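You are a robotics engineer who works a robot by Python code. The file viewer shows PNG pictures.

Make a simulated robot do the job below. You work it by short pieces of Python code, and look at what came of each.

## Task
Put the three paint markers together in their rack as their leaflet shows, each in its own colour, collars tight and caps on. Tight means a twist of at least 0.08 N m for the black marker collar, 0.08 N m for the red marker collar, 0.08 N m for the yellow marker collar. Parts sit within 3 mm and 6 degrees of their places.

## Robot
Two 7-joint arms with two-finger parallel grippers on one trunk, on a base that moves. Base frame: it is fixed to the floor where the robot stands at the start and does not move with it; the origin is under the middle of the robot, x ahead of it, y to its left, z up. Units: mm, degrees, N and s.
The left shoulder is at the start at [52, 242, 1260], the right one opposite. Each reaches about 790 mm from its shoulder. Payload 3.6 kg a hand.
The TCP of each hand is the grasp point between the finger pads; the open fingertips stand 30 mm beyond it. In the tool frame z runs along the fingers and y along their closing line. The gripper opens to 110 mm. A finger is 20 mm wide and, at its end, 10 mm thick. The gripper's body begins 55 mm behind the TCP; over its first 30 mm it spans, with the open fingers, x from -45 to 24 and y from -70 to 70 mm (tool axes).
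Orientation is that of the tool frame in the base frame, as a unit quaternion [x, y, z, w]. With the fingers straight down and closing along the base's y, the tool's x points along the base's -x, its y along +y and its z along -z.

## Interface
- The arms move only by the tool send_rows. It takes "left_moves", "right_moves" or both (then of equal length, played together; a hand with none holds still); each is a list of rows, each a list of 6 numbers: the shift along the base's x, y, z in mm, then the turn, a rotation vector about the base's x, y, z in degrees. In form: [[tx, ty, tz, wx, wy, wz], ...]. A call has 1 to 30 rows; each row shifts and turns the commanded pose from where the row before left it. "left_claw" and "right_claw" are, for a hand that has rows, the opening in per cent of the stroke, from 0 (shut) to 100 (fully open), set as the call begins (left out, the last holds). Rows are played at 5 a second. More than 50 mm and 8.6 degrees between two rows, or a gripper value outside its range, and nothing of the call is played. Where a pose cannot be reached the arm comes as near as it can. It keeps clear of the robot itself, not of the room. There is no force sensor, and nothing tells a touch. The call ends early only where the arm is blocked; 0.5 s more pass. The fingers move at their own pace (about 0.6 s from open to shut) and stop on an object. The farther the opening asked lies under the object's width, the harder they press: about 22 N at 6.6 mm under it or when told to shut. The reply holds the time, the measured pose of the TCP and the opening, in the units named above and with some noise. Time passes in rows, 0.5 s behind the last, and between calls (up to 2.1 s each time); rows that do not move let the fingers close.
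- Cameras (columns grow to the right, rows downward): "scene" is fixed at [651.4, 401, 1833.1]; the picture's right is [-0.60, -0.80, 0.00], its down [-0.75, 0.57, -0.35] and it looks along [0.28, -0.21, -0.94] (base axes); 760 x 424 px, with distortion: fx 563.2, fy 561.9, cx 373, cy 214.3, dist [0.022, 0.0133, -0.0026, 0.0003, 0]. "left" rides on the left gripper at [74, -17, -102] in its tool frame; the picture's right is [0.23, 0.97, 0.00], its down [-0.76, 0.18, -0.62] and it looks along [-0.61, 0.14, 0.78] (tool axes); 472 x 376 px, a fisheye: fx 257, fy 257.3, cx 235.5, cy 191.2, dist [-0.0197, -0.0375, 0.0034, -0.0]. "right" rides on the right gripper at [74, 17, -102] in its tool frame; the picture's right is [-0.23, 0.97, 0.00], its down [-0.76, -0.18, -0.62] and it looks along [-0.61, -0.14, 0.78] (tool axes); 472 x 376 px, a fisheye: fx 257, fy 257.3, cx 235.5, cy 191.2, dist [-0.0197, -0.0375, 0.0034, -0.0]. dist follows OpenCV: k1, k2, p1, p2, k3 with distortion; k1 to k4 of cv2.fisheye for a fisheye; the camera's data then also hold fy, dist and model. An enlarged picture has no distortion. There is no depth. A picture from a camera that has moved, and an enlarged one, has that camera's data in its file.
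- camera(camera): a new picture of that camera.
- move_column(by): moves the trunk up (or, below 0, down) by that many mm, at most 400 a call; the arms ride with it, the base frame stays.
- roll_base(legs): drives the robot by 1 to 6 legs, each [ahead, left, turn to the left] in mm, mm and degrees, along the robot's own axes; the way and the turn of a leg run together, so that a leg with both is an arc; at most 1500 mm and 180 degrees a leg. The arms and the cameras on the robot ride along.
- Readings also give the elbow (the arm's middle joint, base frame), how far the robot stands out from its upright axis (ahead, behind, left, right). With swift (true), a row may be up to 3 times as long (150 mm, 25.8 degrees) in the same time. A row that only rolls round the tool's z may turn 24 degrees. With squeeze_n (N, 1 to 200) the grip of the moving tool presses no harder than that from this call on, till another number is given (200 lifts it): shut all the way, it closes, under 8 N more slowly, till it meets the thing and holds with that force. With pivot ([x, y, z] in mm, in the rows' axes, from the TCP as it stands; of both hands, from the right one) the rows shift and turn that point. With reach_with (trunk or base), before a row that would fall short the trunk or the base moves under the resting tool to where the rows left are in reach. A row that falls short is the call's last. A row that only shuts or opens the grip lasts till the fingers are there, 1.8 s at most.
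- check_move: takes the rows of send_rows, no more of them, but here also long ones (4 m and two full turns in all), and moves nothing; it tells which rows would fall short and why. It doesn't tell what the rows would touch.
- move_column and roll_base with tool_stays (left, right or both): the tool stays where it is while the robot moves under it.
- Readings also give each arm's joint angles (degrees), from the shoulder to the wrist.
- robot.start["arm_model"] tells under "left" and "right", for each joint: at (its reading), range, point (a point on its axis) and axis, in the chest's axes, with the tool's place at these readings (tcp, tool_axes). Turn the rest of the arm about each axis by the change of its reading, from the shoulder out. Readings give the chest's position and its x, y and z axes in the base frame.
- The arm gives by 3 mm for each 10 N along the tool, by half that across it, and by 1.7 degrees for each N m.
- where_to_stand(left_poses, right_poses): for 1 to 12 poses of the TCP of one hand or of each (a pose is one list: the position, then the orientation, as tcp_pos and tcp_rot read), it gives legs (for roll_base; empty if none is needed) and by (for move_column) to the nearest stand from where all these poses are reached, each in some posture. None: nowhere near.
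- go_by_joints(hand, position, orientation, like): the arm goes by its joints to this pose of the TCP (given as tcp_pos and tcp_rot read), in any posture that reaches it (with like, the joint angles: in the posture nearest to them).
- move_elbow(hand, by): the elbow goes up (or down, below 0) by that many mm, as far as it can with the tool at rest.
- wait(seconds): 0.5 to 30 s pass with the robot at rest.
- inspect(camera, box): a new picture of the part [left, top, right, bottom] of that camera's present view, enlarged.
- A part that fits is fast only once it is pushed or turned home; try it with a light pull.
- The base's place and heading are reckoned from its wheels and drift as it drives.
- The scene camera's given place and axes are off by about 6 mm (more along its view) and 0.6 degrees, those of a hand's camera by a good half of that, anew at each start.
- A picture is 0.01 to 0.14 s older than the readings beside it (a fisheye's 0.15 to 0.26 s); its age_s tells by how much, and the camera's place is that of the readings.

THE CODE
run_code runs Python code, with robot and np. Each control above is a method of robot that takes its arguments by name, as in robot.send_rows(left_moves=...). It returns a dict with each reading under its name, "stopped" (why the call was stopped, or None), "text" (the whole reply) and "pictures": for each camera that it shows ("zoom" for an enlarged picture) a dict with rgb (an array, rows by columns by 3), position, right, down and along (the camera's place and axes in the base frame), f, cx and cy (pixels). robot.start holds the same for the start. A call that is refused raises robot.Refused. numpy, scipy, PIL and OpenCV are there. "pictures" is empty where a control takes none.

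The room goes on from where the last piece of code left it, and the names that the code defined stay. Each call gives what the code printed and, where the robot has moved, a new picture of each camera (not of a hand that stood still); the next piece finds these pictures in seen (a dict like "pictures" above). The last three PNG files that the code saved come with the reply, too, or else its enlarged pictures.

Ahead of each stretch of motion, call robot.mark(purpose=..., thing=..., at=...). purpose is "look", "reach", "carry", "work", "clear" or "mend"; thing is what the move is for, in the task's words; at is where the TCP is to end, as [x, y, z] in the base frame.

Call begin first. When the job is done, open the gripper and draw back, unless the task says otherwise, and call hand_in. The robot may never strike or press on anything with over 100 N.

Request:
begin()

```text
The code runs in /workdir/runs/start0.
time: 0.0
left_tcp_pos: [560.1, 238.4, 1137.1]
left_tcp_rot: [-0.018, 1.0, 0.0, 0.001]
left_finger_gap: 110.1
left_joint angles: [89.7, 33.4, -67.7, 75.0, 132.2, -137.1, 93.1]
left_elbow: [324.1, 389.6, 1246.4]
right_tcp_pos: [465.5, -241.6, 1070.5]
right_tcp_rot: [0.0, 1.0, 0.001, 0.0]
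right_finger_gap: 109.8
right_joint angles: [85.7, 49.1, -77.4, 104.8, 126.1, -119.6, 95.4]
right_elbow: [277.5, -461.1, 1231.6]
trunk travel left (down, up): [-375.0, 388.0]
robot x, y, heading: [-0.2, 3.3, -0.1]
stands out: [611.0, 300.0, 467.0, 529.0]
chest position: [31.8, 0.7, 1261.8]
chest axes: [[0.996, 0.0, -0.0892], [0.0, 1.0, 0.0], [0.0892, 0.0, 0.996]]
at 0 s; pictures: scene, right, left
```

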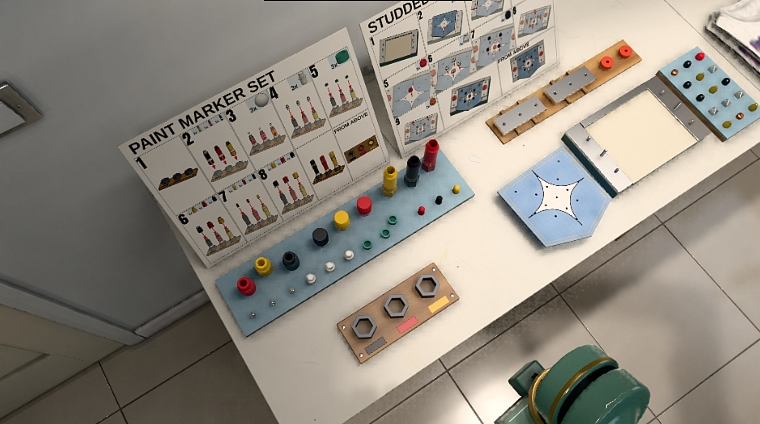

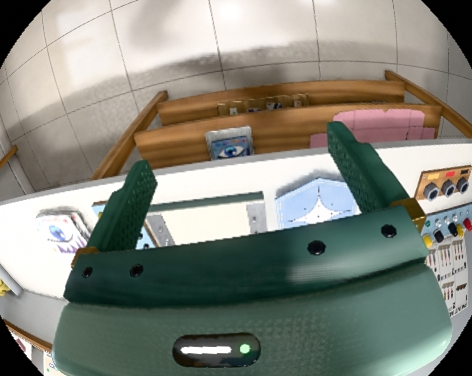

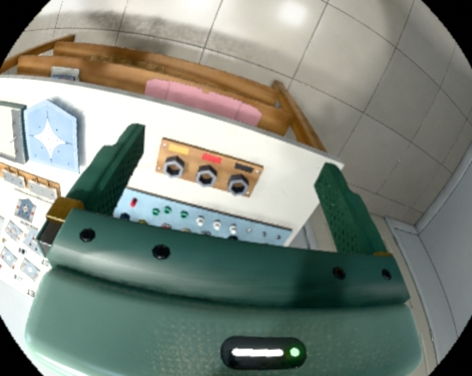

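```python
from PIL import Image
print(robot.start.keys())
print(robot.start['text'] if 'text' in robot.start else '')
for k,p in robot.start['pictures'].items():
    print(k,{a:b for a,b in p.items() if a!='rgb'})
r=robot.inspect(camera='scene',box=[115,25,395,270])
print(r['text'])
z=r['pictures']['zoom']; print({a:b for a,b in z.items() if a!='rgb'}, z['rgb'].shape)
```

```text
dict_keys(['stopped', 'text', 'time', 'left_tcp_pos', 'left_tcp_rot', 'left_finger_gap', 'left_joint angles', 'left_elbow', 'right_tcp_pos', 'right_tcp_rot', 'right_finger_gap', 'right_joint angles', 'right_elbow', 'trunk travel left (down, up)', 'robot x, y, heading', 'stands out', 'chest position', 'chest axes', 'pictures', 'arm_model'])
time: 0.0
left_tcp_pos: [560.1, 238.4, 1137.1]
left_tcp_rot: [-0.018, 1.0, 0.0, 0.001]
left_finger_gap: 110.1
left_joint angles: [89.7, 33.4, -67.7, 75.0, 132.2, -137.1, 93.1]
left_elbow: [324.1, 389.6, 1246.4]
right_tcp_pos: [465.5, -241.6, 1070.5]
right_tcp_rot: [0.0, 1.0, 0.001, 0.0]
right_finger_gap: 109.8
right_joint angles: [85.7, 49.1, -77.4, 104.8, 126.1, -119.6, 95.4]
right_elbow: [277.5, -461.1, 1231.6]
trunk travel left (down, up): [-375.0, 388.0]
robot x, y, heading: [-0.2, 3.3, -0.1]
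stands out: [611.0, 300.0, 467.0, 529.0]
chest position: [31.8, 0.7, 1261.8]
chest axes: [[0.996, 0.0, -0.0892], [0.0, 1.0, 0.0], [0.0892, 0.0, 0.996]]
scene {'position': array([ 651.4,  401. , 1833.1]), 'right': array([-0.6045, -0.7966,  0.    ]), 'down': array([-0.7468,  0.5666, -0.3483]), 'along': array([ 0.2775, -0.2105, -0.9374]), 'f': 563.2, 'cx': 373.0, 'cy': 214.3, 'fy': 561.9, 'dist': array([ 0.022 ,  0.0133, -0.0026,  0.0003,  0.    ]), 'model': 'radial', 'age_s': 0.034}
right {'position': array([ 391. , -224.8, 1172.8]), 'right': array([2.276e-01, 9.737e-01, 9.000e-04]), 'down': array([ 0.7608, -0.1784,  0.6241]), 'along': array([ 0.6078, -0.1413, -0.7814]), 'f': 257.0, 'cx': 235.5, 'cy': 191.2, 'fy': 257.3, 'dist': array([-0.0197, -0.0375,  0.0034, -0.    ]), 'model': 'fisheye', 'age_s': 0.211}
left {'position': array([ 486.9,  218.5, 1239.3]), 'right': array([-2.605e-01,  9.655e-01,  4.000e-04]), 'down': array([0.7556, 0.2035, 0.6226]), 'along': array([ 0.601 ,  0.1625, -0.7825]), 'f': 257.0, 'cx': 235.5, 'cy': 191.2, 'fy': 257.3, 'dist': array([-0.0197, -0.0375,  0.0034, -0.    ]), 'model': 'fisheye', 'age_s': 0.222}
1.72 times; it has an f, cx and cy of its own
{'position': array([ 651.4,  401. , 1833.1]), 'right': array([-0.6045, -0.7966,  0.    ]), 'down': array([-0.7468,  0.5666, -0.3483]), 'along': array([ 0.2775, -0.2105, -0.9374]), 'f': 970.5, 'cx': 582.3, 'cy': 325.1, 'age_s': 0.034} (422, 760, 3)
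at 0 s; pictures: 002_zoom.png
```

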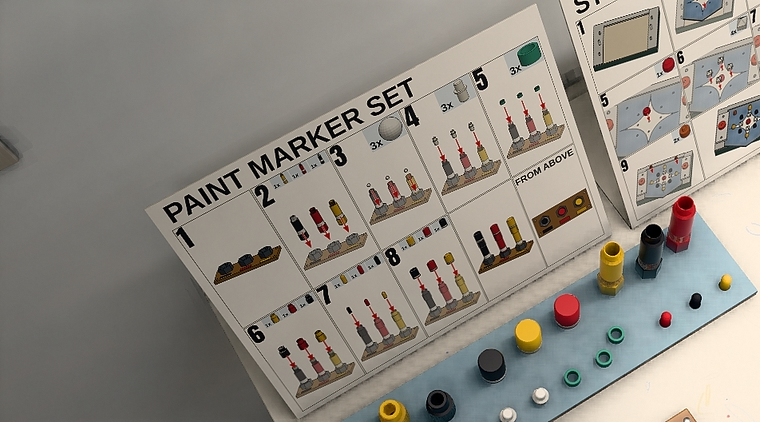

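```python
import cv2, os
def zoom(cam,box,name=None):
    r=robot.inspect(camera=cam,box=box)
    z=r['pictures']['zoom']
    if name: Image.fromarray(z['rgb']).save(name)
    return z
z1=zoom('scene',[130,110,256,200],'a.png')
z2=zoom('scene',[230,50,360,160],'b.png')
z3=zoom('scene',[170,160,296,260],'c.png')
```

```text
at 0 s; pictures: a.png, b.png, c.png
```

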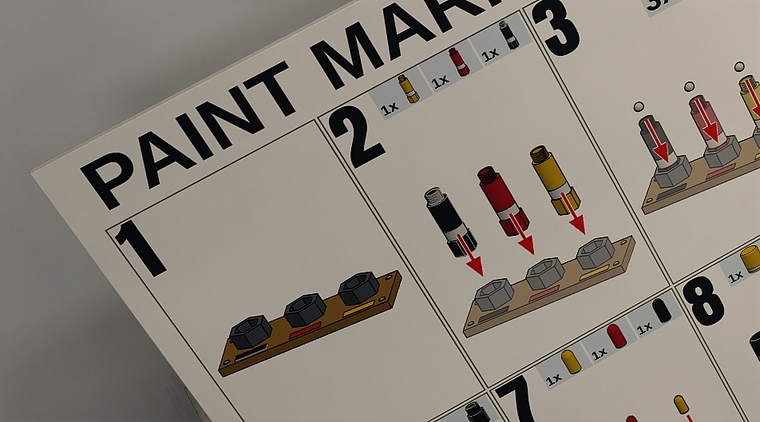

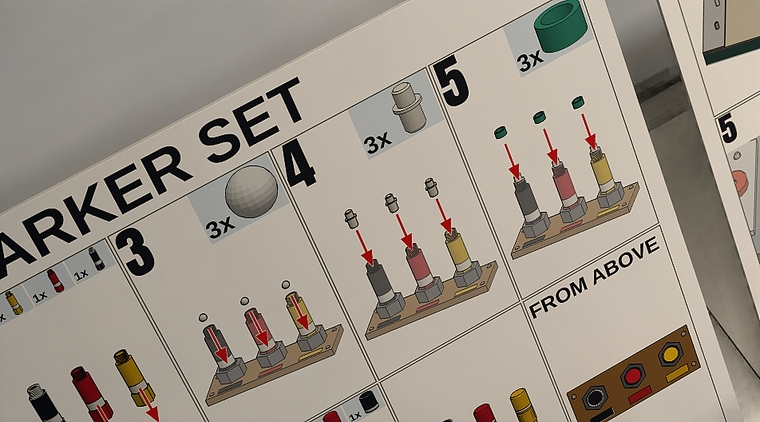

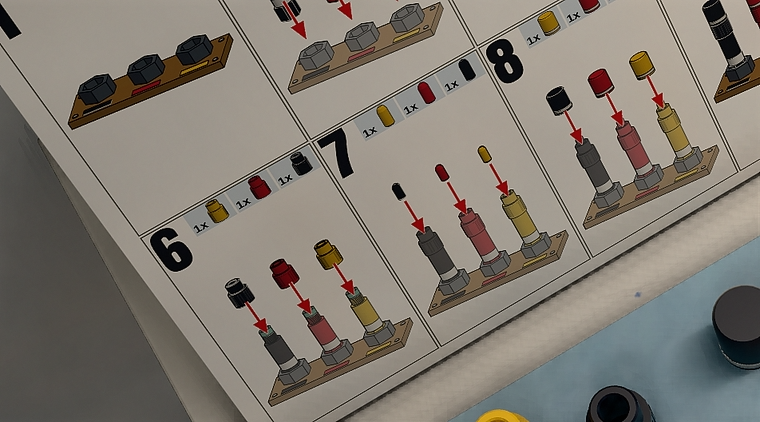

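```python
z1=zoom('scene',[210,230,336,340],'a.png')
z2=zoom('scene',[295,180,421,290],'b.png')
z3=zoom('scene',[360,130,486,230],'c.png')
```

```text
at 0 s; pictures: a.png, b.png, c.png
```

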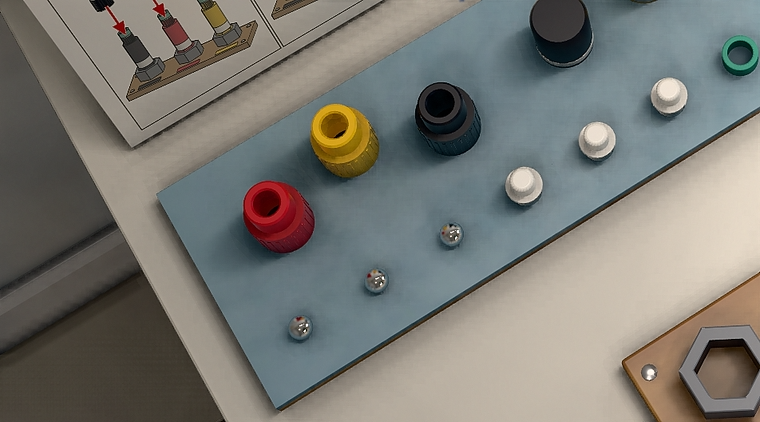

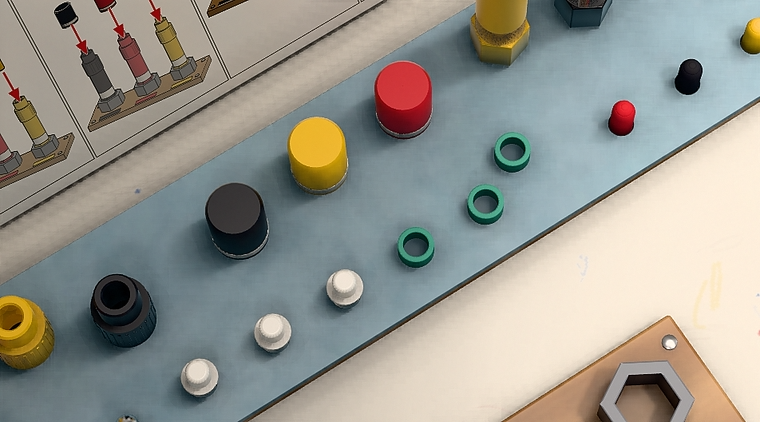

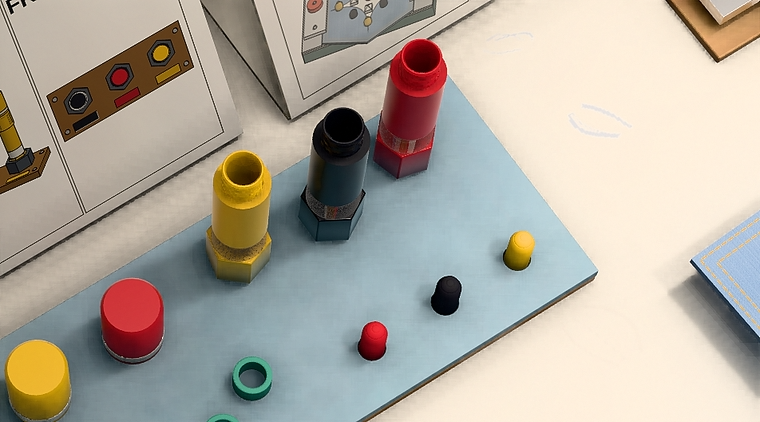

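```python
z4=zoom('scene',[330,260,466,366],'a.png')
z5=zoom('scene',[290,110,390,200],'b.png')
z6=zoom('scene',[280,50,360,120],'c.png')
```

```text
at 0 s; pictures: a.png, b.png, c.png
```

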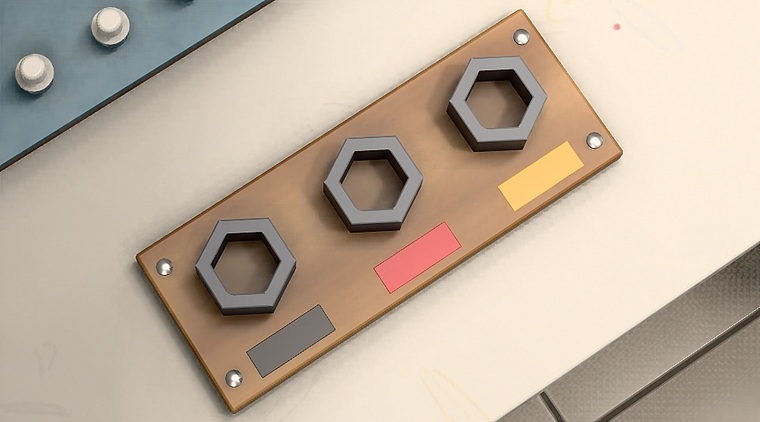

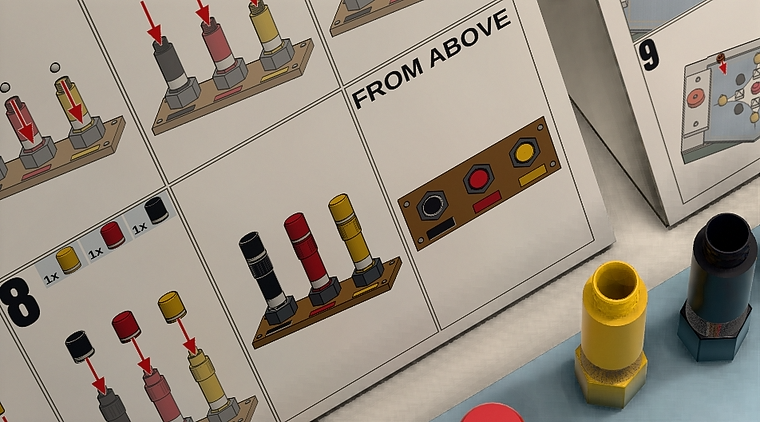

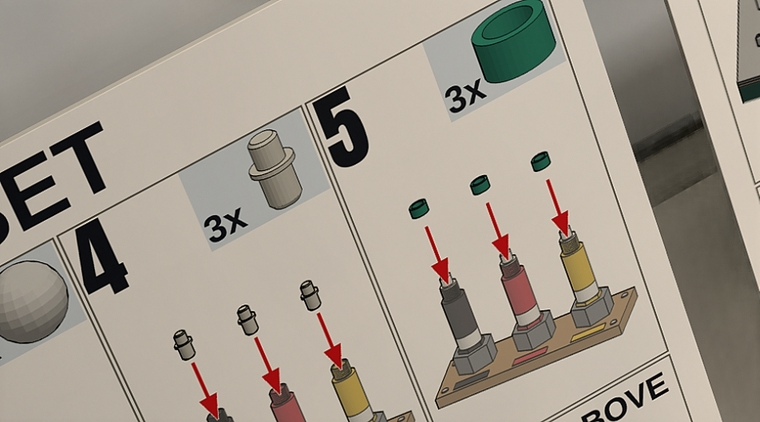

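```python
from scipy.spatial.transform import Rotation as Rot
from scipy.optimize import least_squares
def ray(p,u,v):
    fy=p.get('fy',p['f'])
    x=(u-p['cx'])/p['f']; y=(v-p['cy'])/fy
    if 'dist' in p and p.get('dist') is not None:
        K=np.array([[p['f'],0,p['cx']],[0,fy,p['cy']],[0,0,1.]])
        pts=np.array([[[u,v]]],float)
        if p['model']=='fisheye':
            x,y=cv2.fisheye.undistortPoints(pts,K,np.array(p['dist'],float))[0,0]
        else:
            x,y=cv2.undistortPoints(pts,K,np.array(p['dist'],float))[0,0]
    d=np.array(p['right'])*x+np.array(p['down'])*y+np.array(p['along'])
    return np.array(p['position'],float), d/np.linalg.norm(d)
def proj(p,X):
    X=np.atleast_2d(np.array(X,float)); d=X-np.array(p['position'])
    c=np.stack([d@p['right'],d@p['down'],d@p['along']],1)
    fy=p.get('fy',p['f'])
    K=np.array([[p['f'],0,p['cx']],[0,fy,p['cy']],[0,0,1.]])
    if p.get('dist') is not None:
        if p['model']=='fisheye':
            return cv2.fisheye.projectPoints(c[None],np.zeros(3),np.zeros(3),K,np.array(p['dist'],float))[0][0]
        return cv2.projectPoints(c,np.zeros(3),np.zeros(3),K,np.array(p['dist'],float))[0][:,0]
    return np.stack([c[:,0]/c[:,2]*p['f']+p['cx'],c[:,1]/c[:,2]*fy+p['cy']],1)
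def onz(p,u,v,z):
    o,d=ray(p,u,v); return o+d*(z-o[2])/d[2]
def tri(obs):
    A=np.zeros((3,3));b=np.zeros(3);R=[]
    for p,u,v in obs:
        o,d=ray(p,u,v);M=np.eye(3)-np.outer(d,d);A+=M;b+=M@o;R.append((o,M))
    X=np.linalg.solve(A,b)
    return X,[round(float(np.linalg.norm(M@(X-o))),2) for o,M in R]
np.set_printoptions(precision=2,suppress=True,linewidth=160)
L1=zoom('left',[150,125,275,215],'a.png')
L2=zoom('left',[110,180,300,260],'b.png')
R1=zoom('right',[400,150,472,260],'c.png')
for z in (L1,L2,R1): print({a:b for a,b in z.items() if a!='rgb'}, z['rgb'].shape)
```

```text
{'position': array([ 486.9,  218.5, 1239.3]), 'right': array([-0.26,  0.97,  0.  ]), 'down': array([0.76, 0.2 , 0.62]), 'along': array([ 0.6 ,  0.16, -0.78]), 'f': 917.7, 'cx': 326.2, 'cy': 317.6, 'age_s': 0.222} (472, 472, 3)
{'position': array([ 486.9,  218.5, 1239.3]), 'right': array([-0.26,  0.97,  0.  ]), 'down': array([0.76, 0.2 , 0.62]), 'along': array([ 0.6 ,  0.16, -0.78]), 'f': 578.1, 'cx': 319.3, 'cy': 162.1, 'age_s': 0.222} (472, 472, 3)
{'position': array([ 391. , -224.8, 1172.8]), 'right': array([0.23, 0.97, 0.  ]), 'down': array([ 0.76, -0.18,  0.62]), 'along': array([ 0.61, -0.14, -0.78]), 'f': 599.2, 'cx': -456.0, 'cy': 178.3, 'age_s': 0.211} (472, 472, 3)
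at 0 s; pictures: a.png, b.png, c.png
```

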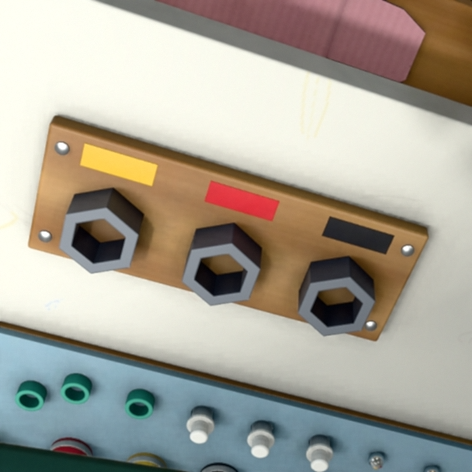

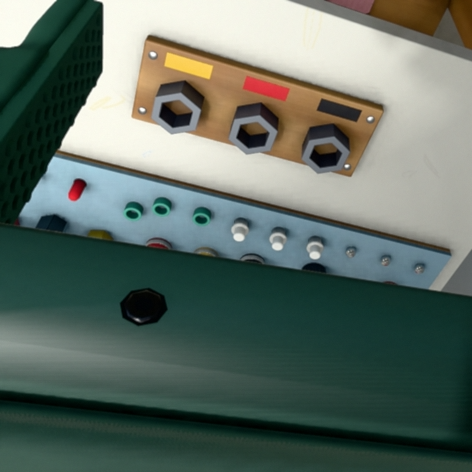

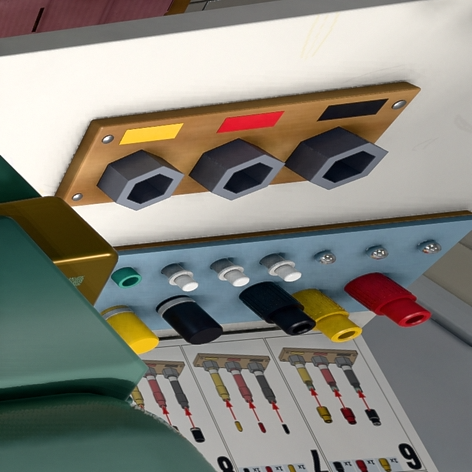

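```python
S4=z4
S1=zoom('scene',[210,230,336,340]); S2=zoom('scene',[295,180,421,290]); S3=zoom('scene',[360,130,486,230])
pts={'sc_yf':[(S4,521,37),(L1,45,236),(R1,76,197)],
'sc_yn':[(S4,594,141),(L1,62,148),(R1,108,139)],
'sc_bf':[(S4,164,267),(L1,371,325)],
'sc_bn':[(S4,234,379),(L1,407,250),(R1,399,104)],
'sock_y':[(S4,497,99),(L1,98.5,240),(R1,148.5,189)],
'sock_r':[(S4,373,179),(L1,221,274),(R1,248,178)],
'sock_b':[(S4,246,262),(L1,336,305),(R1,350,166)],
'ball1':[(S1,301,328),(L2,420,269),(R1,431,247)],
'ball2':[(S1,376,281),(L2,385.5,260),(R1,378,253)],
'ball3':[(S1,451.5,235),(L2,351,251.5),(R1,326,257)],
'valve1':[(S1,524,181),(L2,315,254),(R1,292,277)],
'valve3':[(S1,669,91),(L2,239,236),(R1,189,286)],
'ring1':[(S2,416,244),(L2,202,217),(R1,128,280)],
'collarR':[(S1,268,200),(R1,415,319)],
'collarY':[(S1,333,123),(R1,347,335)],
'collarB':[(S1,440,102),(R1,300,328)],
'capB':[(S2,235,208),(R1,207,334)],
}
for k,o in pts.items():
    X,e=tri(o); print(k,X,e, tri(o[:2])[0], tri(o[1:])[0] if len(o)>2 else '')
```

```text
sc_yf [807.22 138.74 792.51] [7.68, 5.54, 4.32] [798.27 144.8  812.74] [814.31 137.81 788.89]
sc_yn [747.33 143.58 792.96] [7.76, 5.42, 4.02] [739.37 149.71 815.08] [753.34 142.49 789.87]
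sc_bf [816.18 340.66 804.97] [4.92, 4.92] [816.18 340.66 804.97] 
sc_bn [762.8  344.72 791.8 ] [8.09, 5.53, 3.89] [757.3  344.77 805.46] [769.07 345.25 788.52]
sock_y [787.86 171.53 813.18] [7.66, 4.95, 4.25] [780.02 176.12 830.64] [794.14 170.56 810.3 ]
sock_r [792.9  241.28 813.64] [7.18, 4.78, 3.89] [786.23 243.58 828.21] [799.01 241.09 810.7 ]
sock_b [797.6 310.7 813.6] [6.89, 4.71, 3.44] [792.23 311.4  825.13] [803.11 310.75 811.09]
ball1 [940.01 461.62 796.72] [7.53, 5.67, 4.35] [933.13 460.54 808.  ] [949.64 465.13 791.99]
ball2 [937.22 419.63 796.43] [7.77, 5.1, 4.24] [930.63 419.33 806.53] [945.26 421.14 793.01]
ball3 [933.66 377.83 796.2 ] [7.46, 5.42, 4.14] [926.57 377.92 807.7 ] [941.87 379.28 792.54]
valve1 [929.94 335.03 813.73] [7.65, 4.95, 4.73] [922.12 335.98 825.54] [939.09 336.56 809.64]
valve3 [923.9  251.8  813.23] [7.53, 5.39, 4.55] [915.27 254.28 827.02] [932.56 252.16 809.51]
ring1 [921.23 210.11 799.73] [6.54, 4.63, 4.14] [913.03 213.26 813.06] [929.21 210.3  796.04]
collarR [988.36 440.19 831.17] [4.31, 4.31] [988.36 440.19 831.17] 
collarY [1001.54  394.59  830.97] [4.43, 4.43] [1001.54  394.59  830.97] 
collarB [979.52 347.24 830.72] [4.92, 4.92] [979.52 347.24 830.72] 
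capB [980.79 276.04 825.27] [3.69, 3.69] [980.79 276.04 825.27]
at 0 s; pictures: 015_zoom.png, 016_zoom.png, 017_zoom.png
```

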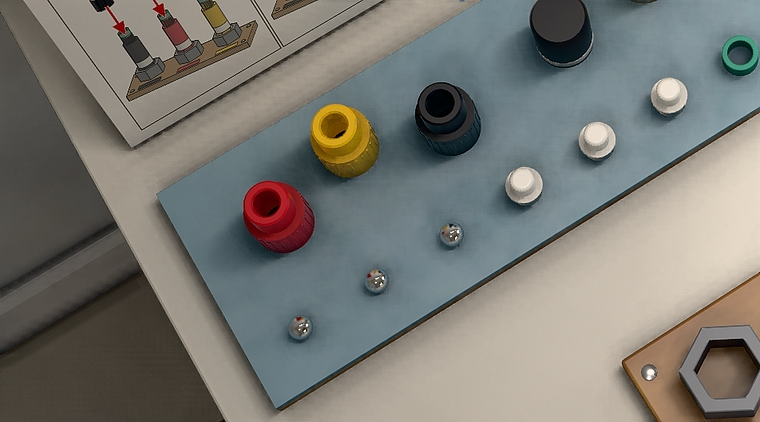

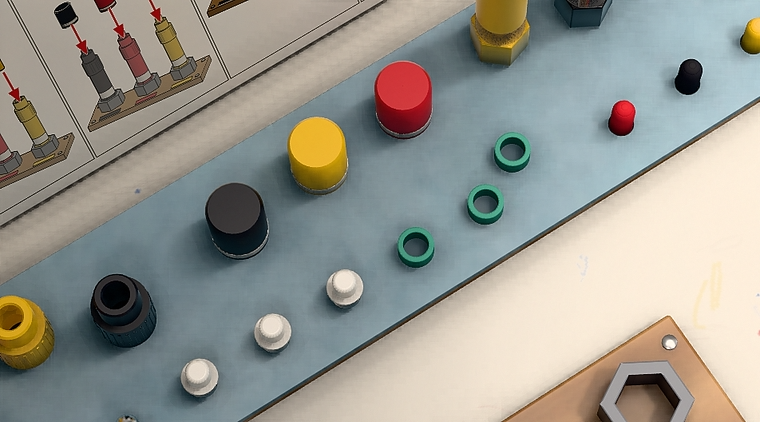

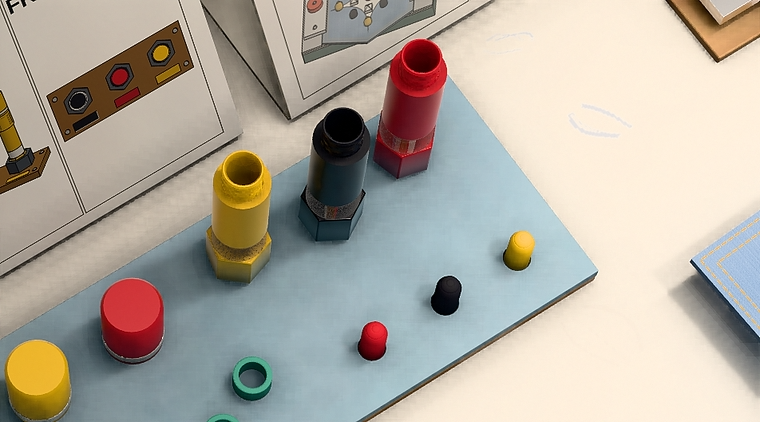

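```python
import json
am=robot.start['arm_model']
print(json.dumps(am['left'],default=lambda a:np.array(a).tolist()))
print(json.dumps(am['right'],default=lambda a:np.array(a).tolist()))
q=[0,1,0,0]
P=[[940,462,822],[990,440,840],[915,70,830],[965,70,880],[965,70,960],[795,171,980],[798,311,980],[795,171,870],[1000,395,960]]
r=robot.where_to_stand(left_poses=[p+q for p in P]); print(r['text'])
# table edge, leaflet corners
sc=robot.start['pictures']['scene']
for n,(u,v) in dict(edge1=(420,372),edge2=(560,280),edge3=(720,175),side=(240,360),leafBL=(207,267),leafBR=(388,165),leaf2BL=(400,157),trayNL=(246,336),trayNR=(475,194),trayFR=(440,148),trayFL=(215,280)).items():
    print(n,onz(sc,u,v,783))
```

```text
{"at": [89.74, 33.37, -67.67, 75.0, 132.17, -137.14, 93.14], "range": [[-66.0, 170.0], [-23.0, 147.0], [-147.0, 147.0], [2.0, 144.0], [-164.0, 164.0], [-164.0, 164.0], [-172.0, 172.0]], "point": [[19.3, 173.7, 0.2], [19.3, 241.7, 0.2], [97.5, 293.2, -0.1], [294.7, 390.8, 10.2], [379.7, 356.5, 40.8], [518.6, 238.3, 112.1], [523.5, 238.3, 57.4]], "axis": [[0.0, -1.0, 0.0], [0.004, 0.0, 1.0], [-0.8351, -0.5501, 0.0033], [0.2053, -0.3173, -0.9258], [-0.7091, 0.6038, -0.3642], [-0.907, 0.0172, 0.4209], [-0.0893, -0.0001, 0.996]], "slides": [false, false, false, false, false, false, false], "tcp": [535.6, 238.3, -77.1], "tool_axes": [[-0.9954, -0.035, -0.0892], [-0.0348, 0.9994, -0.003], [0.0893, 0.0001, -0.996]]}
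{"at": [85.74, 49.1, -77.37, 104.79, 126.05, -119.57, 95.37], "range": [[-66.0, 170.0], [-23.0, 147.0], [-147.0, 147.0], [2.0, 144.0], [-164.0, 164.0], [-164.0, 164.0], [-172.0, 172.0]], "point": [[19.3, -173.7, 0.2], [19.3, -241.7, 0.2], [80.4, -312.4, -4.3], [244.9, -458.9, -10.1], [320.6, -400.7, 5.5], [430.3, -241.9, 38.9], [435.2, -242.0, -15.9]], "axis": [[0.0, -1.0, 0.0], [-0.0738, 0.0, -0.9973], [0.653, -0.7558, -0.0483], [-0.0929, -0.1432, 0.9853], [0.5601, 0.8107, 0.1706], [0.9038, 0.081, -0.4202], [0.0904, -0.0008, -0.9959]], "slides": [false, false, false, false, false, false, false], "tcp": [447.4, -242.1, -150.3], "tool_axes": [[-0.9959, -0.0004, -0.0904], [-0.0003, 1.0, -0.0008], [0.0904, -0.0008, -0.9959]]}
legs: [[375.0, 75.0, 0.0], [0.0, 0.0, -15.0]]
by: -200.0
edge1 [669.11 281.44 783.  ]
edge2 [640.63 -37.06 783.  ]
edge3 [ 605.51 -443.31  783.  ]
side [882.8  527.98 783.  ]
leafBL [1068.47  484.51  783.  ]
leafBR [1029.9    75.19  783.  ]
leaf2BL [1029.34   44.3   783.  ]
trayNL [912.59 496.08 783.  ]
trayNR [872.84 -24.79 783.  ]
trayFR [995.39 -34.63 783.  ]
trayFL [1037.33  485.8   783.  ]
at 0 s; pictures: scene
```

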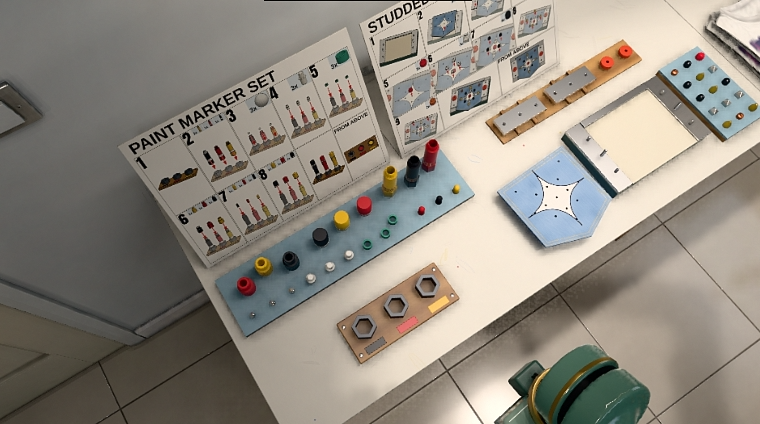

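```python
La=zoom('left',[150,20,370,200],'a.png')
Ra=zoom('right',[290,30,472,180],'b.png')
Rb=zoom('right',[90,50,290,200],'c.png')
```

```text
at 0 s; pictures: a.png, b.png, c.png
```

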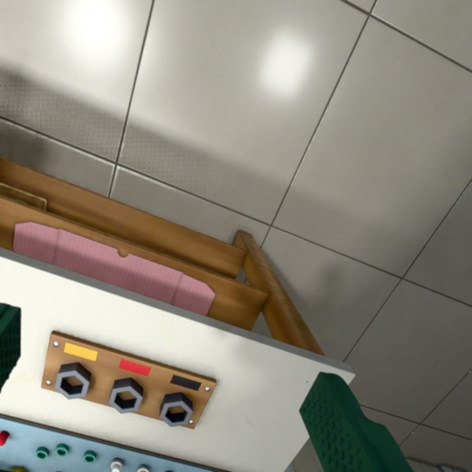

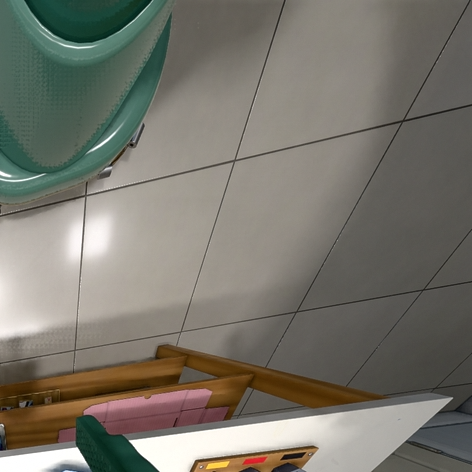

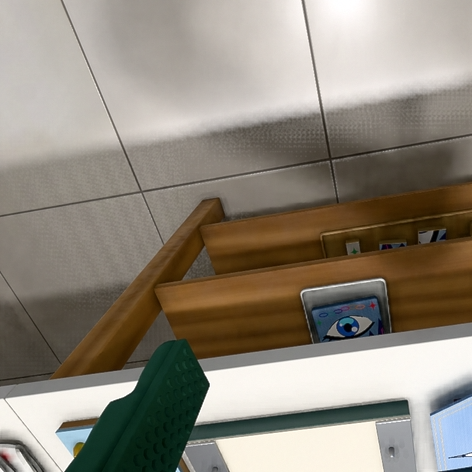

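```python
print('foot',tri([(La,240,232),(Ra,160,346)]))
print('shelf',tri([(La,268,293),(Ra,253,375)]))
print('corner',tri([(La,354,375),(Ra,452,397)]))
for uv in [(0,205),(85,182),(135,130),(170,30)]:
    print(uv,onz(Ra,*uv,60),onz(Ra,*uv,200))
print('leg right',onz(Rb,212,199,0))
def FK(hand,qd,chest_p,chest_R):
    m=am[hand]; p=np.array(m['tcp'],float); R=np.array(m['tool_axes'],float).T
    el=np.array(m['point'][3],float)
    for j in range(6,-1,-1):
        a=np.array(m['axis'][j],float); a/=np.linalg.norm(a)
        r=Rot.from_rotvec(a*np.radians(qd[j]-m['at'][j])).as_matrix(); o=np.array(m['point'][j],float)
        p=o+r@(p-o); R=r@R
        if j<3: el=o+r@(el-o)
    return chest_p+chest_R@p, chest_R@R, chest_p+chest_R@el
s=robot.start
cp=np.array(s['chest position']); cR=np.array(s['chest axes']).T
print(FK('left',s['left_joint angles'],cp,cR))
for sub in ([[940,462,822],[990,440,840],[795,171,980],[798,311,980],[795,171,870],[1000,395,960]],[[915,20,830],[965,10,880],[965,10,960],[795,171,980],[798,311,980],[795,171,870]],[[940,462,822],[990,440,840],[915,20,830],[965,10,880],[965,10,980],[795,171,1000],[798,311,1000],[795,171,870],[1000,395,990]]):
    print(robot.where_to_stand(left_poses=[p+q for p in sub])['text'])
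```

```text
foot (array([720.71, 487.16,   0.33]), [4.92, 4.92])
shelf (array([722.93, 475.7 , 476.7 ]), [0.24, 0.24])
corner (array([704.13, 534.73, 773.46]), [2.28, 2.28])
(0, 205) [ 162.08 -137.1    60.  ] [ 190.88 -148.13  200.  ]
(85, 182) [176.77 126.09  60.  ] [203.72  81.94 200.  ]
(135, 130) [114.94 260.61  60.  ] [149.67 199.54 200.  ]
(170, 30) [-13.14 320.73  60.  ] [ 37.7 252.1 200. ]
leg right [ 631.45 -632.51    0.  ]
(array([ 558.2 ,  239.12, 1136.73]), array([[-1.  , -0.03, -0.  ],
       [-0.03,  1.  , -0.  ],
       [ 0.  , -0.  , -1.  ]]), array([ 326.14,  391.64, 1245.47]))
legs: [[375.0, 75.0, 0.0], [0.0, 0.0, -15.0]]
by: -200.0
legs: [[375.0, -150.0, 0.0]]
by: -200.0
legs: [[375.0, 75.0, 0.0], [0.0, 0.0, -30.0]]
by: -100.0
at 0 s; pictures: scene
```

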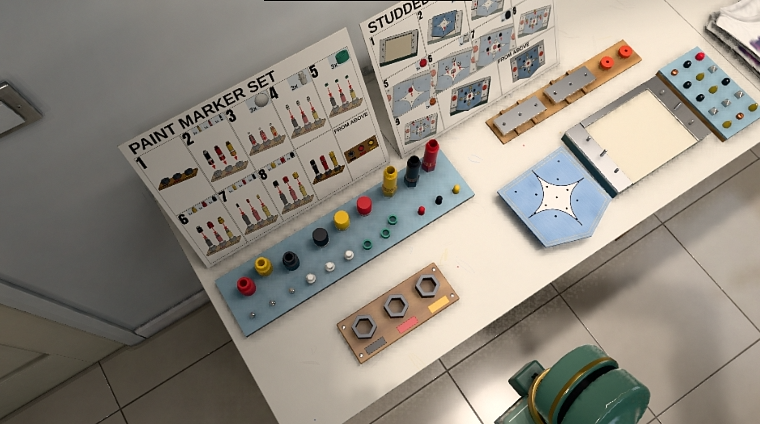

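```python
def Rtool(yaw):  # fingers down, yaw about base z
    return Rot.from_euler('z',yaw,degrees=True).as_matrix()@np.diag([-1,1,-1.])
def IK(hand,p,R,cp,cR,q0):
    rg=np.array(am[hand]['range'])
    def f(q):
        P,RR,el=FK(hand,q,cp,cR)
        return np.r_[P-p,200*Rot.from_matrix(RR@R.T).as_rotvec(),0.002*(q-q0)]
    s=least_squares(f,np.clip(q0,rg[:,0]+1,rg[:,1]-1),bounds=(rg[:,0],rg[:,1]))
    return s.x,np.linalg.norm(s.fun[:6])
# rough correction of the scene camera from hand-camera points
ref=[(pts[k][0],tri(pts[k][1:])[0]) for k in ['sc_yf','sc_yn','sc_bn','sock_y','sock_r','sock_b','ball1','ball2','ball3','valve1','valve3','ring1']]
d=np.mean([X-onz(o[0],o[1],o[2],X[2]) for o,X in ref],0); print('scene shift',d)
for n,(Z,u,v,z) in dict(barY=(S3,241,168,865),barB=(S3,344,125,865),barR=(S3,421,57,865),nibR=(S3,375,331,808),nibB=(S3,448,286,808),nibY=(S3,521,241,808),capB=(S2,235,208,822),capY=(S2,316,142,822),capR=(S2,403,85,822),colR=(S1,268,200,828),colY=(S1,333,123,828),colB=(S1,440,102,828),hexY=(S3,239,256,790),hexB=(S3,333,215,790),hexR=(S3,403,153,790)).items():
    print(n,onz(Z,u,v,z)+d)
T=[[950,465,815],[1000,443,840],[1012,397,835],[915,20,825],[975,15,860],[975,15,970],[795,171,990],[803,311,990],[795,171,870],[1012,397,960]]
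q0=np.array(s['left_joint angles'])
for bx,by,hd,dz in [(400,20,-15,-150),(410,30,-20,-150),(420,0,-10,-150),(410,30,-20,-200),(410,30,-20,-100)]:
    Rz=Rot.from_euler('z',hd,degrees=True).as_matrix()
    c=np.array([bx,by,dz])+Rz@cp
    print(bx,by,hd,dz)
    for t in T:
        qq,e=IK('left',np.array(t,float),Rtool(-5),c,Rz@cR,q0); print('  ',t,np.round(qq),round(e,1))
```

```text
scene shift [13.11 -3.37  0.  ]
barY [1003.13  100.54  865.  ]
barB [991.87  50.37 865.  ]
barR [997.47   0.86 865.  ]
nibR [920.01  84.45 808.  ]
nibB [916.92  43.21 808.  ]
nibY [913.79   1.38 808.  ]
capB [991.97 274.74 822.  ]
capY [995.85 222.4  822.  ]
capR [994.08 169.37 822.  ]
colR [998.84 439.43 828.  ]
colY [1011.94  393.9   828.  ]
colB [989.42 346.81 828.  ]
hexY [993.5  106.54 790.  ]
hexB [983.08  57.55 790.  ]
hexR [988.21  10.08 790.  ]
400 20 -15 -150
   [950, 465, 815] [ 64.  78. -71.  78. 114. -92.  37.] 0.0
   [1000, 443, 840] [  66.   67.  -62.   66.  113. -105.   40.] 0.0
   [1012, 397, 835] [  67.   62.  -62.   68.  111. -106.   46.] 0.0
   [915, 20, 825] [  70.   27.  -71.   89.  108. -118.  107.] 0.0
   [975, 15, 860] [  77.   22.  -70.   72.  110. -119.   97.] 0.0
   [975, 15, 970] [  90.   22.  -72.   73.  129. -131.  107.] 0.0
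   [795, 171, 990] [  95.   62.  -74.  132.  145. -127.  126.] 0.0
   [803, 311, 990] [  88.   89.  -68.  130.  145. -127.   98.] 0.0
   [795, 171, 870] [  69.   62.  -71.  133.  117. -116.  117.] 0.0
   [1012, 397, 960] [  79.   63.  -57.   70.  125. -133.   62.] 0.0
410 30 -20 -150
   [950, 465, 815] [ 70.  88. -84.  86. 115. -85.  37.] 0.0
   [1000, 443, 840] [ 67.  79. -71.  76. 116. -97.  41.] 0.0
   [1012, 397, 835] [ 66.  74. -67.  78. 114. -99.  48.] 0.0
   [915, 20, 825] [  69.   34.  -71.   96.  108. -118.  112.] 0.0
   [975, 15, 860] [  75.   30.  -69.   82.  112. -120.  104.] 0.0
   [975, 15, 970] [  90.   30.  -73.   82.  131. -131.  113.] 0.0
   [795, 171, 990] [  95.   68.  -74.  138.  147. -126.  130.] 0.0
   [803, 311, 990] [  91.   98.  -70.  136.  146. -125.   98.] 0.0
   [795, 171, 870] [  69.   68.  -73.  138.  115. -113.  120.] 0.0
   [1012, 397, 960] [  79.   75.  -61.   80.  129. -127.   63.] 0.0
420 0 -10 -150
   [950, 465, 815] [ 63.  73. -67.  76. 112. -96.  36.] 0.0
   [1000, 443, 840] [  67.   62.  -61.   65.  111. -107.   39.] 0.0
   [1012, 397, 835] [  68.   58.  -61.   67.  110. -108.   45.] 0.0
   [915, 20, 825] [  70.   24.  -72.   91.  108. -119.  107.] 0.0
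   [975, 15, 860] [  77.   19.  -71.   74.  111. -120.   97.] 0.0
   [975, 15, 970] [  90.   19.  -72.   75.  129. -131.  107.] 0.0
   [795, 171, 990] [  95.   59.  -74.  132.  145. -127.  124.] 0.0
   [803, 311, 990] [  88.   85.  -67.  129.  145. -128.   96.] 0.0
   [795, 171, 870] [  69.   59.  -71.  133.  117. -118.  116.] 0.0
   [1012, 397, 960] [  80.   58.  -56.   69.  125. -135.   61.] 0.0
410 30 -20 -200
   [950, 465, 815] [ 77.  91. -82.  89. 119. -95.  42.] 0.0
   [1000, 443, 840] [  73.   81.  -69.   78.  121. -107.   46.] 0.0
   [1012, 397, 835] [  71.   75.  -65.   80.  119. -109.   53.] 0.0
   [915, 20, 825] [  76.   35.  -72.   98.  117. -122.  117.] 0.0
   [975, 15, 860] [  81.   30.  -70.   83.  121. -126.  108.] 0.0
   [975, 15, 970] [  98.   30.  -76.   79.  139. -134.  115.] 0.0
   [795, 171, 990] [ 108.   66.  -76.  134.  159. -131.  134.] 0.0
   [803, 311, 990] [  92.   94.  -60.  132.  164. -141.  111.] 0.0
   [795, 171, 870] [  79.   69.  -72.  139.  128. -118.  125.] 0.0
   [1012, 397, 960] [  86.   73.  -61.   78.  138. -141.   72.] 0.0
410 30 -20 -100
   [950, 465, 815] [ 62.  85. -83.  82. 112. -75.  33.] 0.0
   [1000, 443, 840] [ 61.  76. -72.  73. 113. -88.  36.] 0.0
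   [1012, 397, 835] [ 60.  71. -68.  74. 110. -91.  43.] 0.0
   [915, 20, 825] [  63.   32.  -71.   92.  100. -111.  107.] 0.0
   [975, 15, 860] [  70.   28.  -70.   79.  104. -113.   98.] 0.0
   [975, 15, 970] [  83.   30.  -71.   83.  122. -127.  109.] 0.0
   [795, 171, 990] [  83.   69.  -72.  139.  134. -121.  127.] 0.0
   [803, 311, 990] [  88.   99.  -79.  138.  130. -112.   90.] 0.0
   [795, 171, 870] [  60.   67.  -74.  136.  103. -106.  116.] 0.0
   [1012, 397, 960] [  73.   76.  -64.   80.  122. -115.   56.] 0.0
at 0 s; pictures: none, as the robot has not moved
```

```python
BL=onz(sc,207,267,777); BR=onz(sc,388,165,777)
e=(BR-BL)/np.linalg.norm(BR-BL); n=np.cross([0,0,1],e); print(BL+d,BR+d,n)
def f(x):
    v=x[0]*n+np.array([0,0,x[1]])
    return np.r_[proj(sc,BL+v)[0]-[119,147],proj(sc,BR+v)[0]-[349,28]]
so=least_squares(f,[50,200]); print(so.x,so.fun)
Z=zoom('scene',[372,134,448,204],'a.png')
Z2=zoom('left',[100,110,160,230],'b.png')
Z3=zoom('left',[300,150,400,270],'c.png')
```

```text
[1083.96  481.62  777.  ] [1045.18   69.96  777.  ] [ 1.   -0.09  0.  ]
[134.81 280.91] [-2.28 -0.33 -0.11  1.88]
at 0 s; pictures: a.png, b.png, c.png
```

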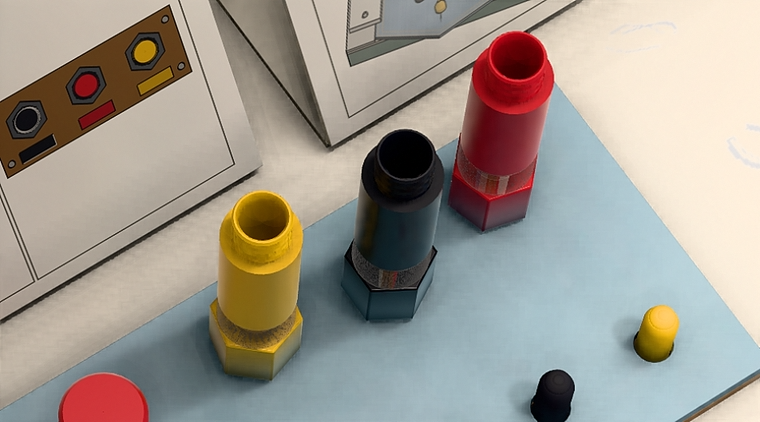

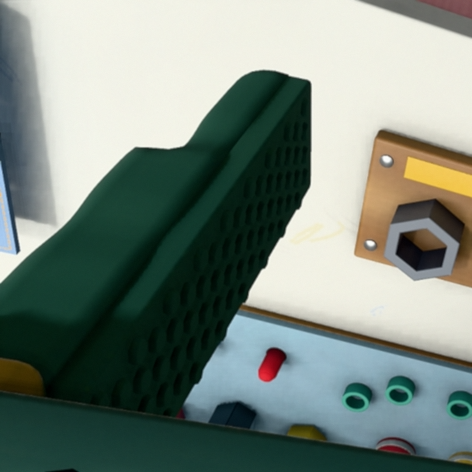

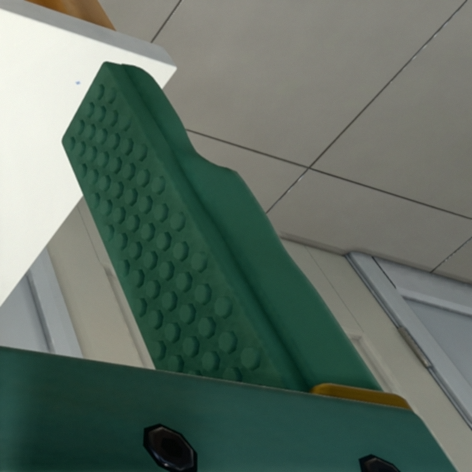

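```python
def pose_of(r,h='left'):
    return np.array(r[h+'_tcp_pos'],float), Rot.from_quat(r[h+'_tcp_rot']).as_matrix()
P0,R0=pose_of(s)
for Z_,uv,X in [(Z2,(311,80),(10,-55,30)),(Z2,(310,187),(-10,-55,30)),(Z3,(106,62),(10,55,30)),(Z3,(63,140),(-10,55,30))]:
    o,dd=ray(Z_,*uv); o=R0.T@(o-P0); dd=R0.T@dd
    print(X,o+dd*(30-o[2])/dd[2])
robot.mark(purpose='reach',thing='black marker barrel',at=[985,58,1005])
r=robot.move_column(by=-130); print(r['text'])
```

```text
(10, -55, 30) [  7.59 -54.97  30.  ]
(-10, -55, 30) [-12.16 -55.15  30.  ]
(10, 55, 30) [ 6.86 57.   30.  ]
(-10, 55, 30) [-12.07  56.8   30.  ]
time: 2.2
left_tcp_pos: [558.4, 237.7, 1009.3]
left_tcp_rot: [-0.018, 1.0, 0.0, 0.001]
left_finger_gap: 110.1
left_joint angles: [110.7, 41.6, -91.0, 88.1, 135.9, -117.1, 88.0]
left_elbow: [343.1, 428.1, 1166.2]
right_tcp_pos: [464.4, -242.6, 943.2]
right_tcp_rot: [-0.001, 1.0, 0.0, 0.001]
right_finger_gap: 109.8
right_joint angles: [102.5, 54.3, -90.4, 114.8, 125.9, -109.7, 95.9]
right_elbow: [297.1, -477.3, 1131.5]
trunk travel left (down, up): [-245.0, 518.0]
robot x, y, heading: [-0.3, 3.3, -0.1]
stands out: [611.0, 300.0, 494.0, 542.0]
chest position: [71.3, -0.2, 1132.8]
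chest axes: [[0.9798, 0.0, -0.2002], [0.0, 1.0, 0.0], [0.2002, 0.0, 0.9798]]
at 2 s; pictures: scene, right, left
```

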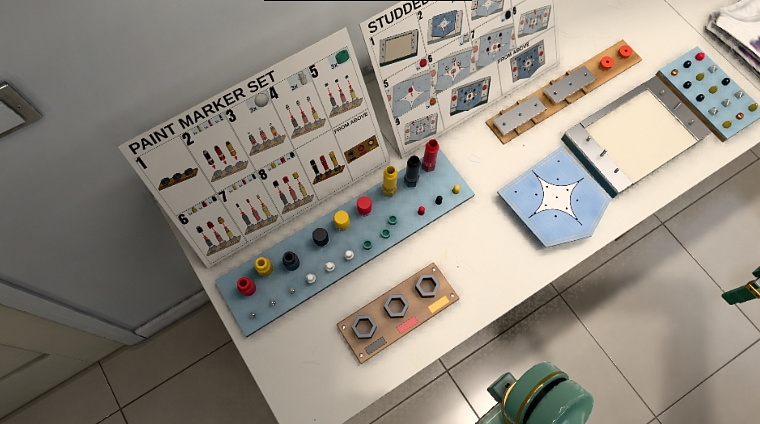

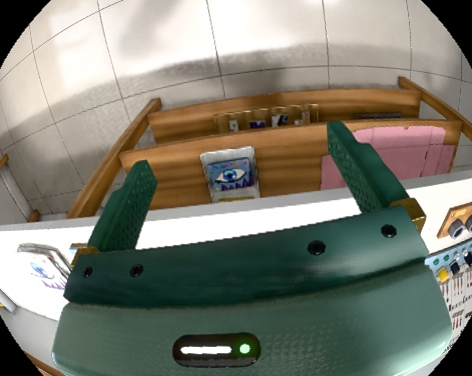

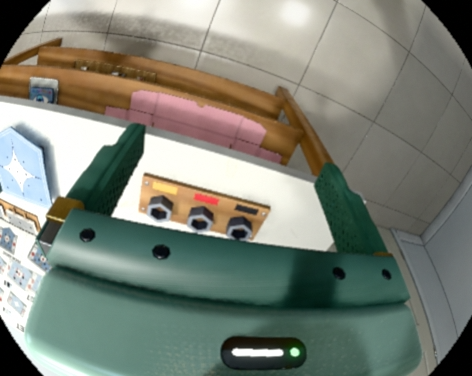

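```python
rA=r
R2=zoom('right',[410,195,472,300],'a.png')
L3=zoom('left',[135,160,275,250],'b.png')
cp=np.array(r['chest position']); cR=np.array(r['chest axes']).T
q0=np.array(r['left_joint angles'])
for bx,by,hd in [(365,20,-12),(375,10,-8)]:
    Rz=Rot.from_euler('z',hd,degrees=True).as_matrix()
    c=np.array([bx,by,0])+Rz@cp
    print(bx,by,hd)
    for t in T:
        qq,e=IK('left',np.array(t,float),Rtool(-5),c,Rz@cR,q0); print('  ',t,np.round(qq),round(e,1))
```

```text
365 20 -12
   [950, 465, 815] [ 88.  73. -96.  73. 116. -84.  32.] 0.0
   [1000, 443, 840] [ 89.  63. -91.  61. 118. -92.  32.] 0.0
   [1012, 397, 835] [ 89.  59. -91.  63. 117. -92.  38.] 0.0
   [915, 20, 825] [ 91.  25. -95.  86. 110. -95.  98.] 0.0
   [975, 15, 860] [ 95.  20. -94.  69. 116. -99.  87.] 0.0
   [975, 15, 970] [ 106.   21.  -92.   71.  130. -111.   93.] 0.0
   [795, 171, 990] [ 115.   60.  -94.  131.  136. -111.  113.] 0.0
   [803, 311, 990] [ 112.   86.  -90.  129.  138. -121.   92.] 0.0
   [795, 171, 870] [ 94.  60. -96. 130. 109. -99. 109.] 0.0
   [1012, 397, 960] [ 102.   61.  -87.   67.  127. -114.   50.] 0.0
375 10 -8
   [950, 465, 815] [ 87.  68. -93.  71. 115. -86.  32.] 0.0
   [1000, 443, 840] [ 90.  58. -90.  59. 118. -93.  32.] 0.0
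   [1012, 397, 835] [ 89.  54. -90.  60. 117. -93.  38.] 0.0
   [915, 20, 825] [ 91.  21. -95.  85. 110. -96.  97.] 0.0
   [975, 15, 860] [ 95.  15. -94.  67. 116. -99.  86.] 0.0
   [975, 15, 970] [ 106.   16.  -92.   69.  130. -111.   92.] 0.0
   [795, 171, 990] [ 115.   56.  -94.  130.  136. -110.  112.] 0.0
   [803, 311, 990] [ 112.   81.  -91.  128.  138. -119.   90.] 0.0
   [795, 171, 870] [  94.   56.  -96.  129.  110. -100.  108.] 0.0
   [1012, 397, 960] [ 102.   56.  -87.   64.  127. -115.   49.] 0.0
at 2 s; pictures: a.png, b.png
```

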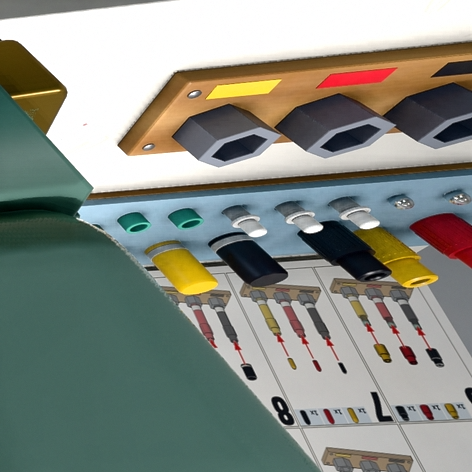

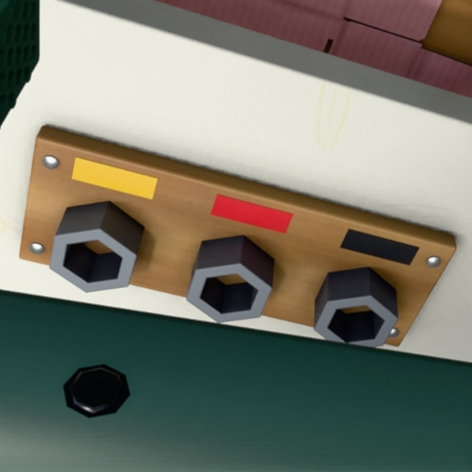

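```python
robot.mark(purpose='reach',thing='black marker barrel',at=[965,130,1008])
r=robot.roll_base(legs=[[368,52,-12]]); print(r['text'])
```

```text
time: 7.8
left_tcp_pos: [966.6, 123.2, 1005.5]
left_tcp_rot: [0.092, 0.996, -0.001, 0.0]
left_finger_gap: 110.1
left_joint angles: [110.5, 41.5, -91.0, 88.0, 135.8, -117.1, 87.9]
left_elbow: [795.0, 356.6, 1170.0]
right_tcp_pos: [771.4, -325.1, 941.8]
right_tcp_rot: [0.109, 0.994, -0.001, -0.001]
right_finger_gap: 109.8
right_joint angles: [102.4, 54.2, -90.4, 114.7, 125.9, -109.7, 95.8]
right_elbow: [558.1, -521.9, 1132.7]
trunk travel left (down, up): [-246.0, 517.0]
robot x, y, heading: [367.3, 14.2, -12.6]
stands out: [613.0, 296.0, 493.0, 542.0]
chest position: [440.9, -2.7, 1132.0]
chest axes: [[0.9559, -0.2135, -0.2016], [0.218, 0.976, 0.0], [0.1967, -0.0439, 0.9795]]
at 8 s; pictures: scene, right, left
```

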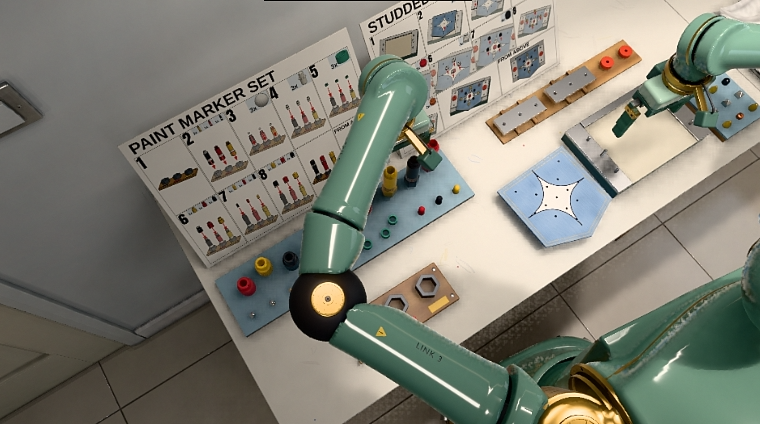

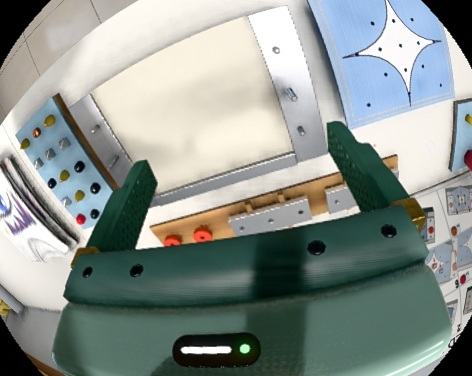

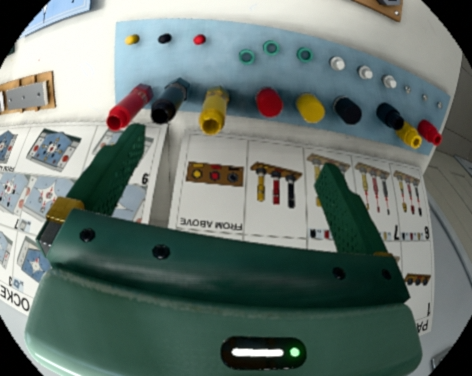

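```python
rB=r
V={}
V['B_barY']=zoom('left',[180,75,250,145],'a.png')
V['B_barB']=zoom('left',[135,65,205,135],'b.png')
V['B_barR']=zoom('left',[95,70,165,140],'c.png')
for k in ['B_barY','B_barB','B_barR']: print({a:b for a,b in V[k].items() if a!='rgb'})
r2=robot.camera(camera='left'); print(r2.keys(), r2['text'], r2['pictures']['left']['position'], repr(r2['pictures']['left']['right']))
```

```text
{'position': array([ 892.4,  120.3, 1107.1]), 'right': array([-0.05,  1.  ,  0.  ]), 'down': array([0.78, 0.03, 0.62]), 'along': array([ 0.62,  0.03, -0.78]), 'f': 1494.5, 'cx': 368.3, 'cy': 743.9, 'age_s': 0.224}
{'position': array([ 892.4,  120.3, 1107.1]), 'right': array([-0.05,  1.  ,  0.  ]), 'down': array([0.78, 0.03, 0.62]), 'along': array([ 0.62,  0.03, -0.78]), 'f': 1333.1, 'cx': 623.6, 'cy': 769.7, 'age_s': 0.224}
{'position': array([ 892.4,  120.3, 1107.1]), 'right': array([-0.05,  1.  ,  0.  ]), 'down': array([0.78, 0.03, 0.62]), 'along': array([ 0.62,  0.03, -0.78]), 'f': 1174.6, 'cx': 807.9, 'cy': 705.9, 'age_s': 0.224}
dict_keys(['stopped', 'text', 'taken', 'pictures']) taken [ 892.4  120.3 1107.1] array([-0.05,  1.  ,  0.  ])
at 8 s; pictures: a.png, b.png, c.png
```

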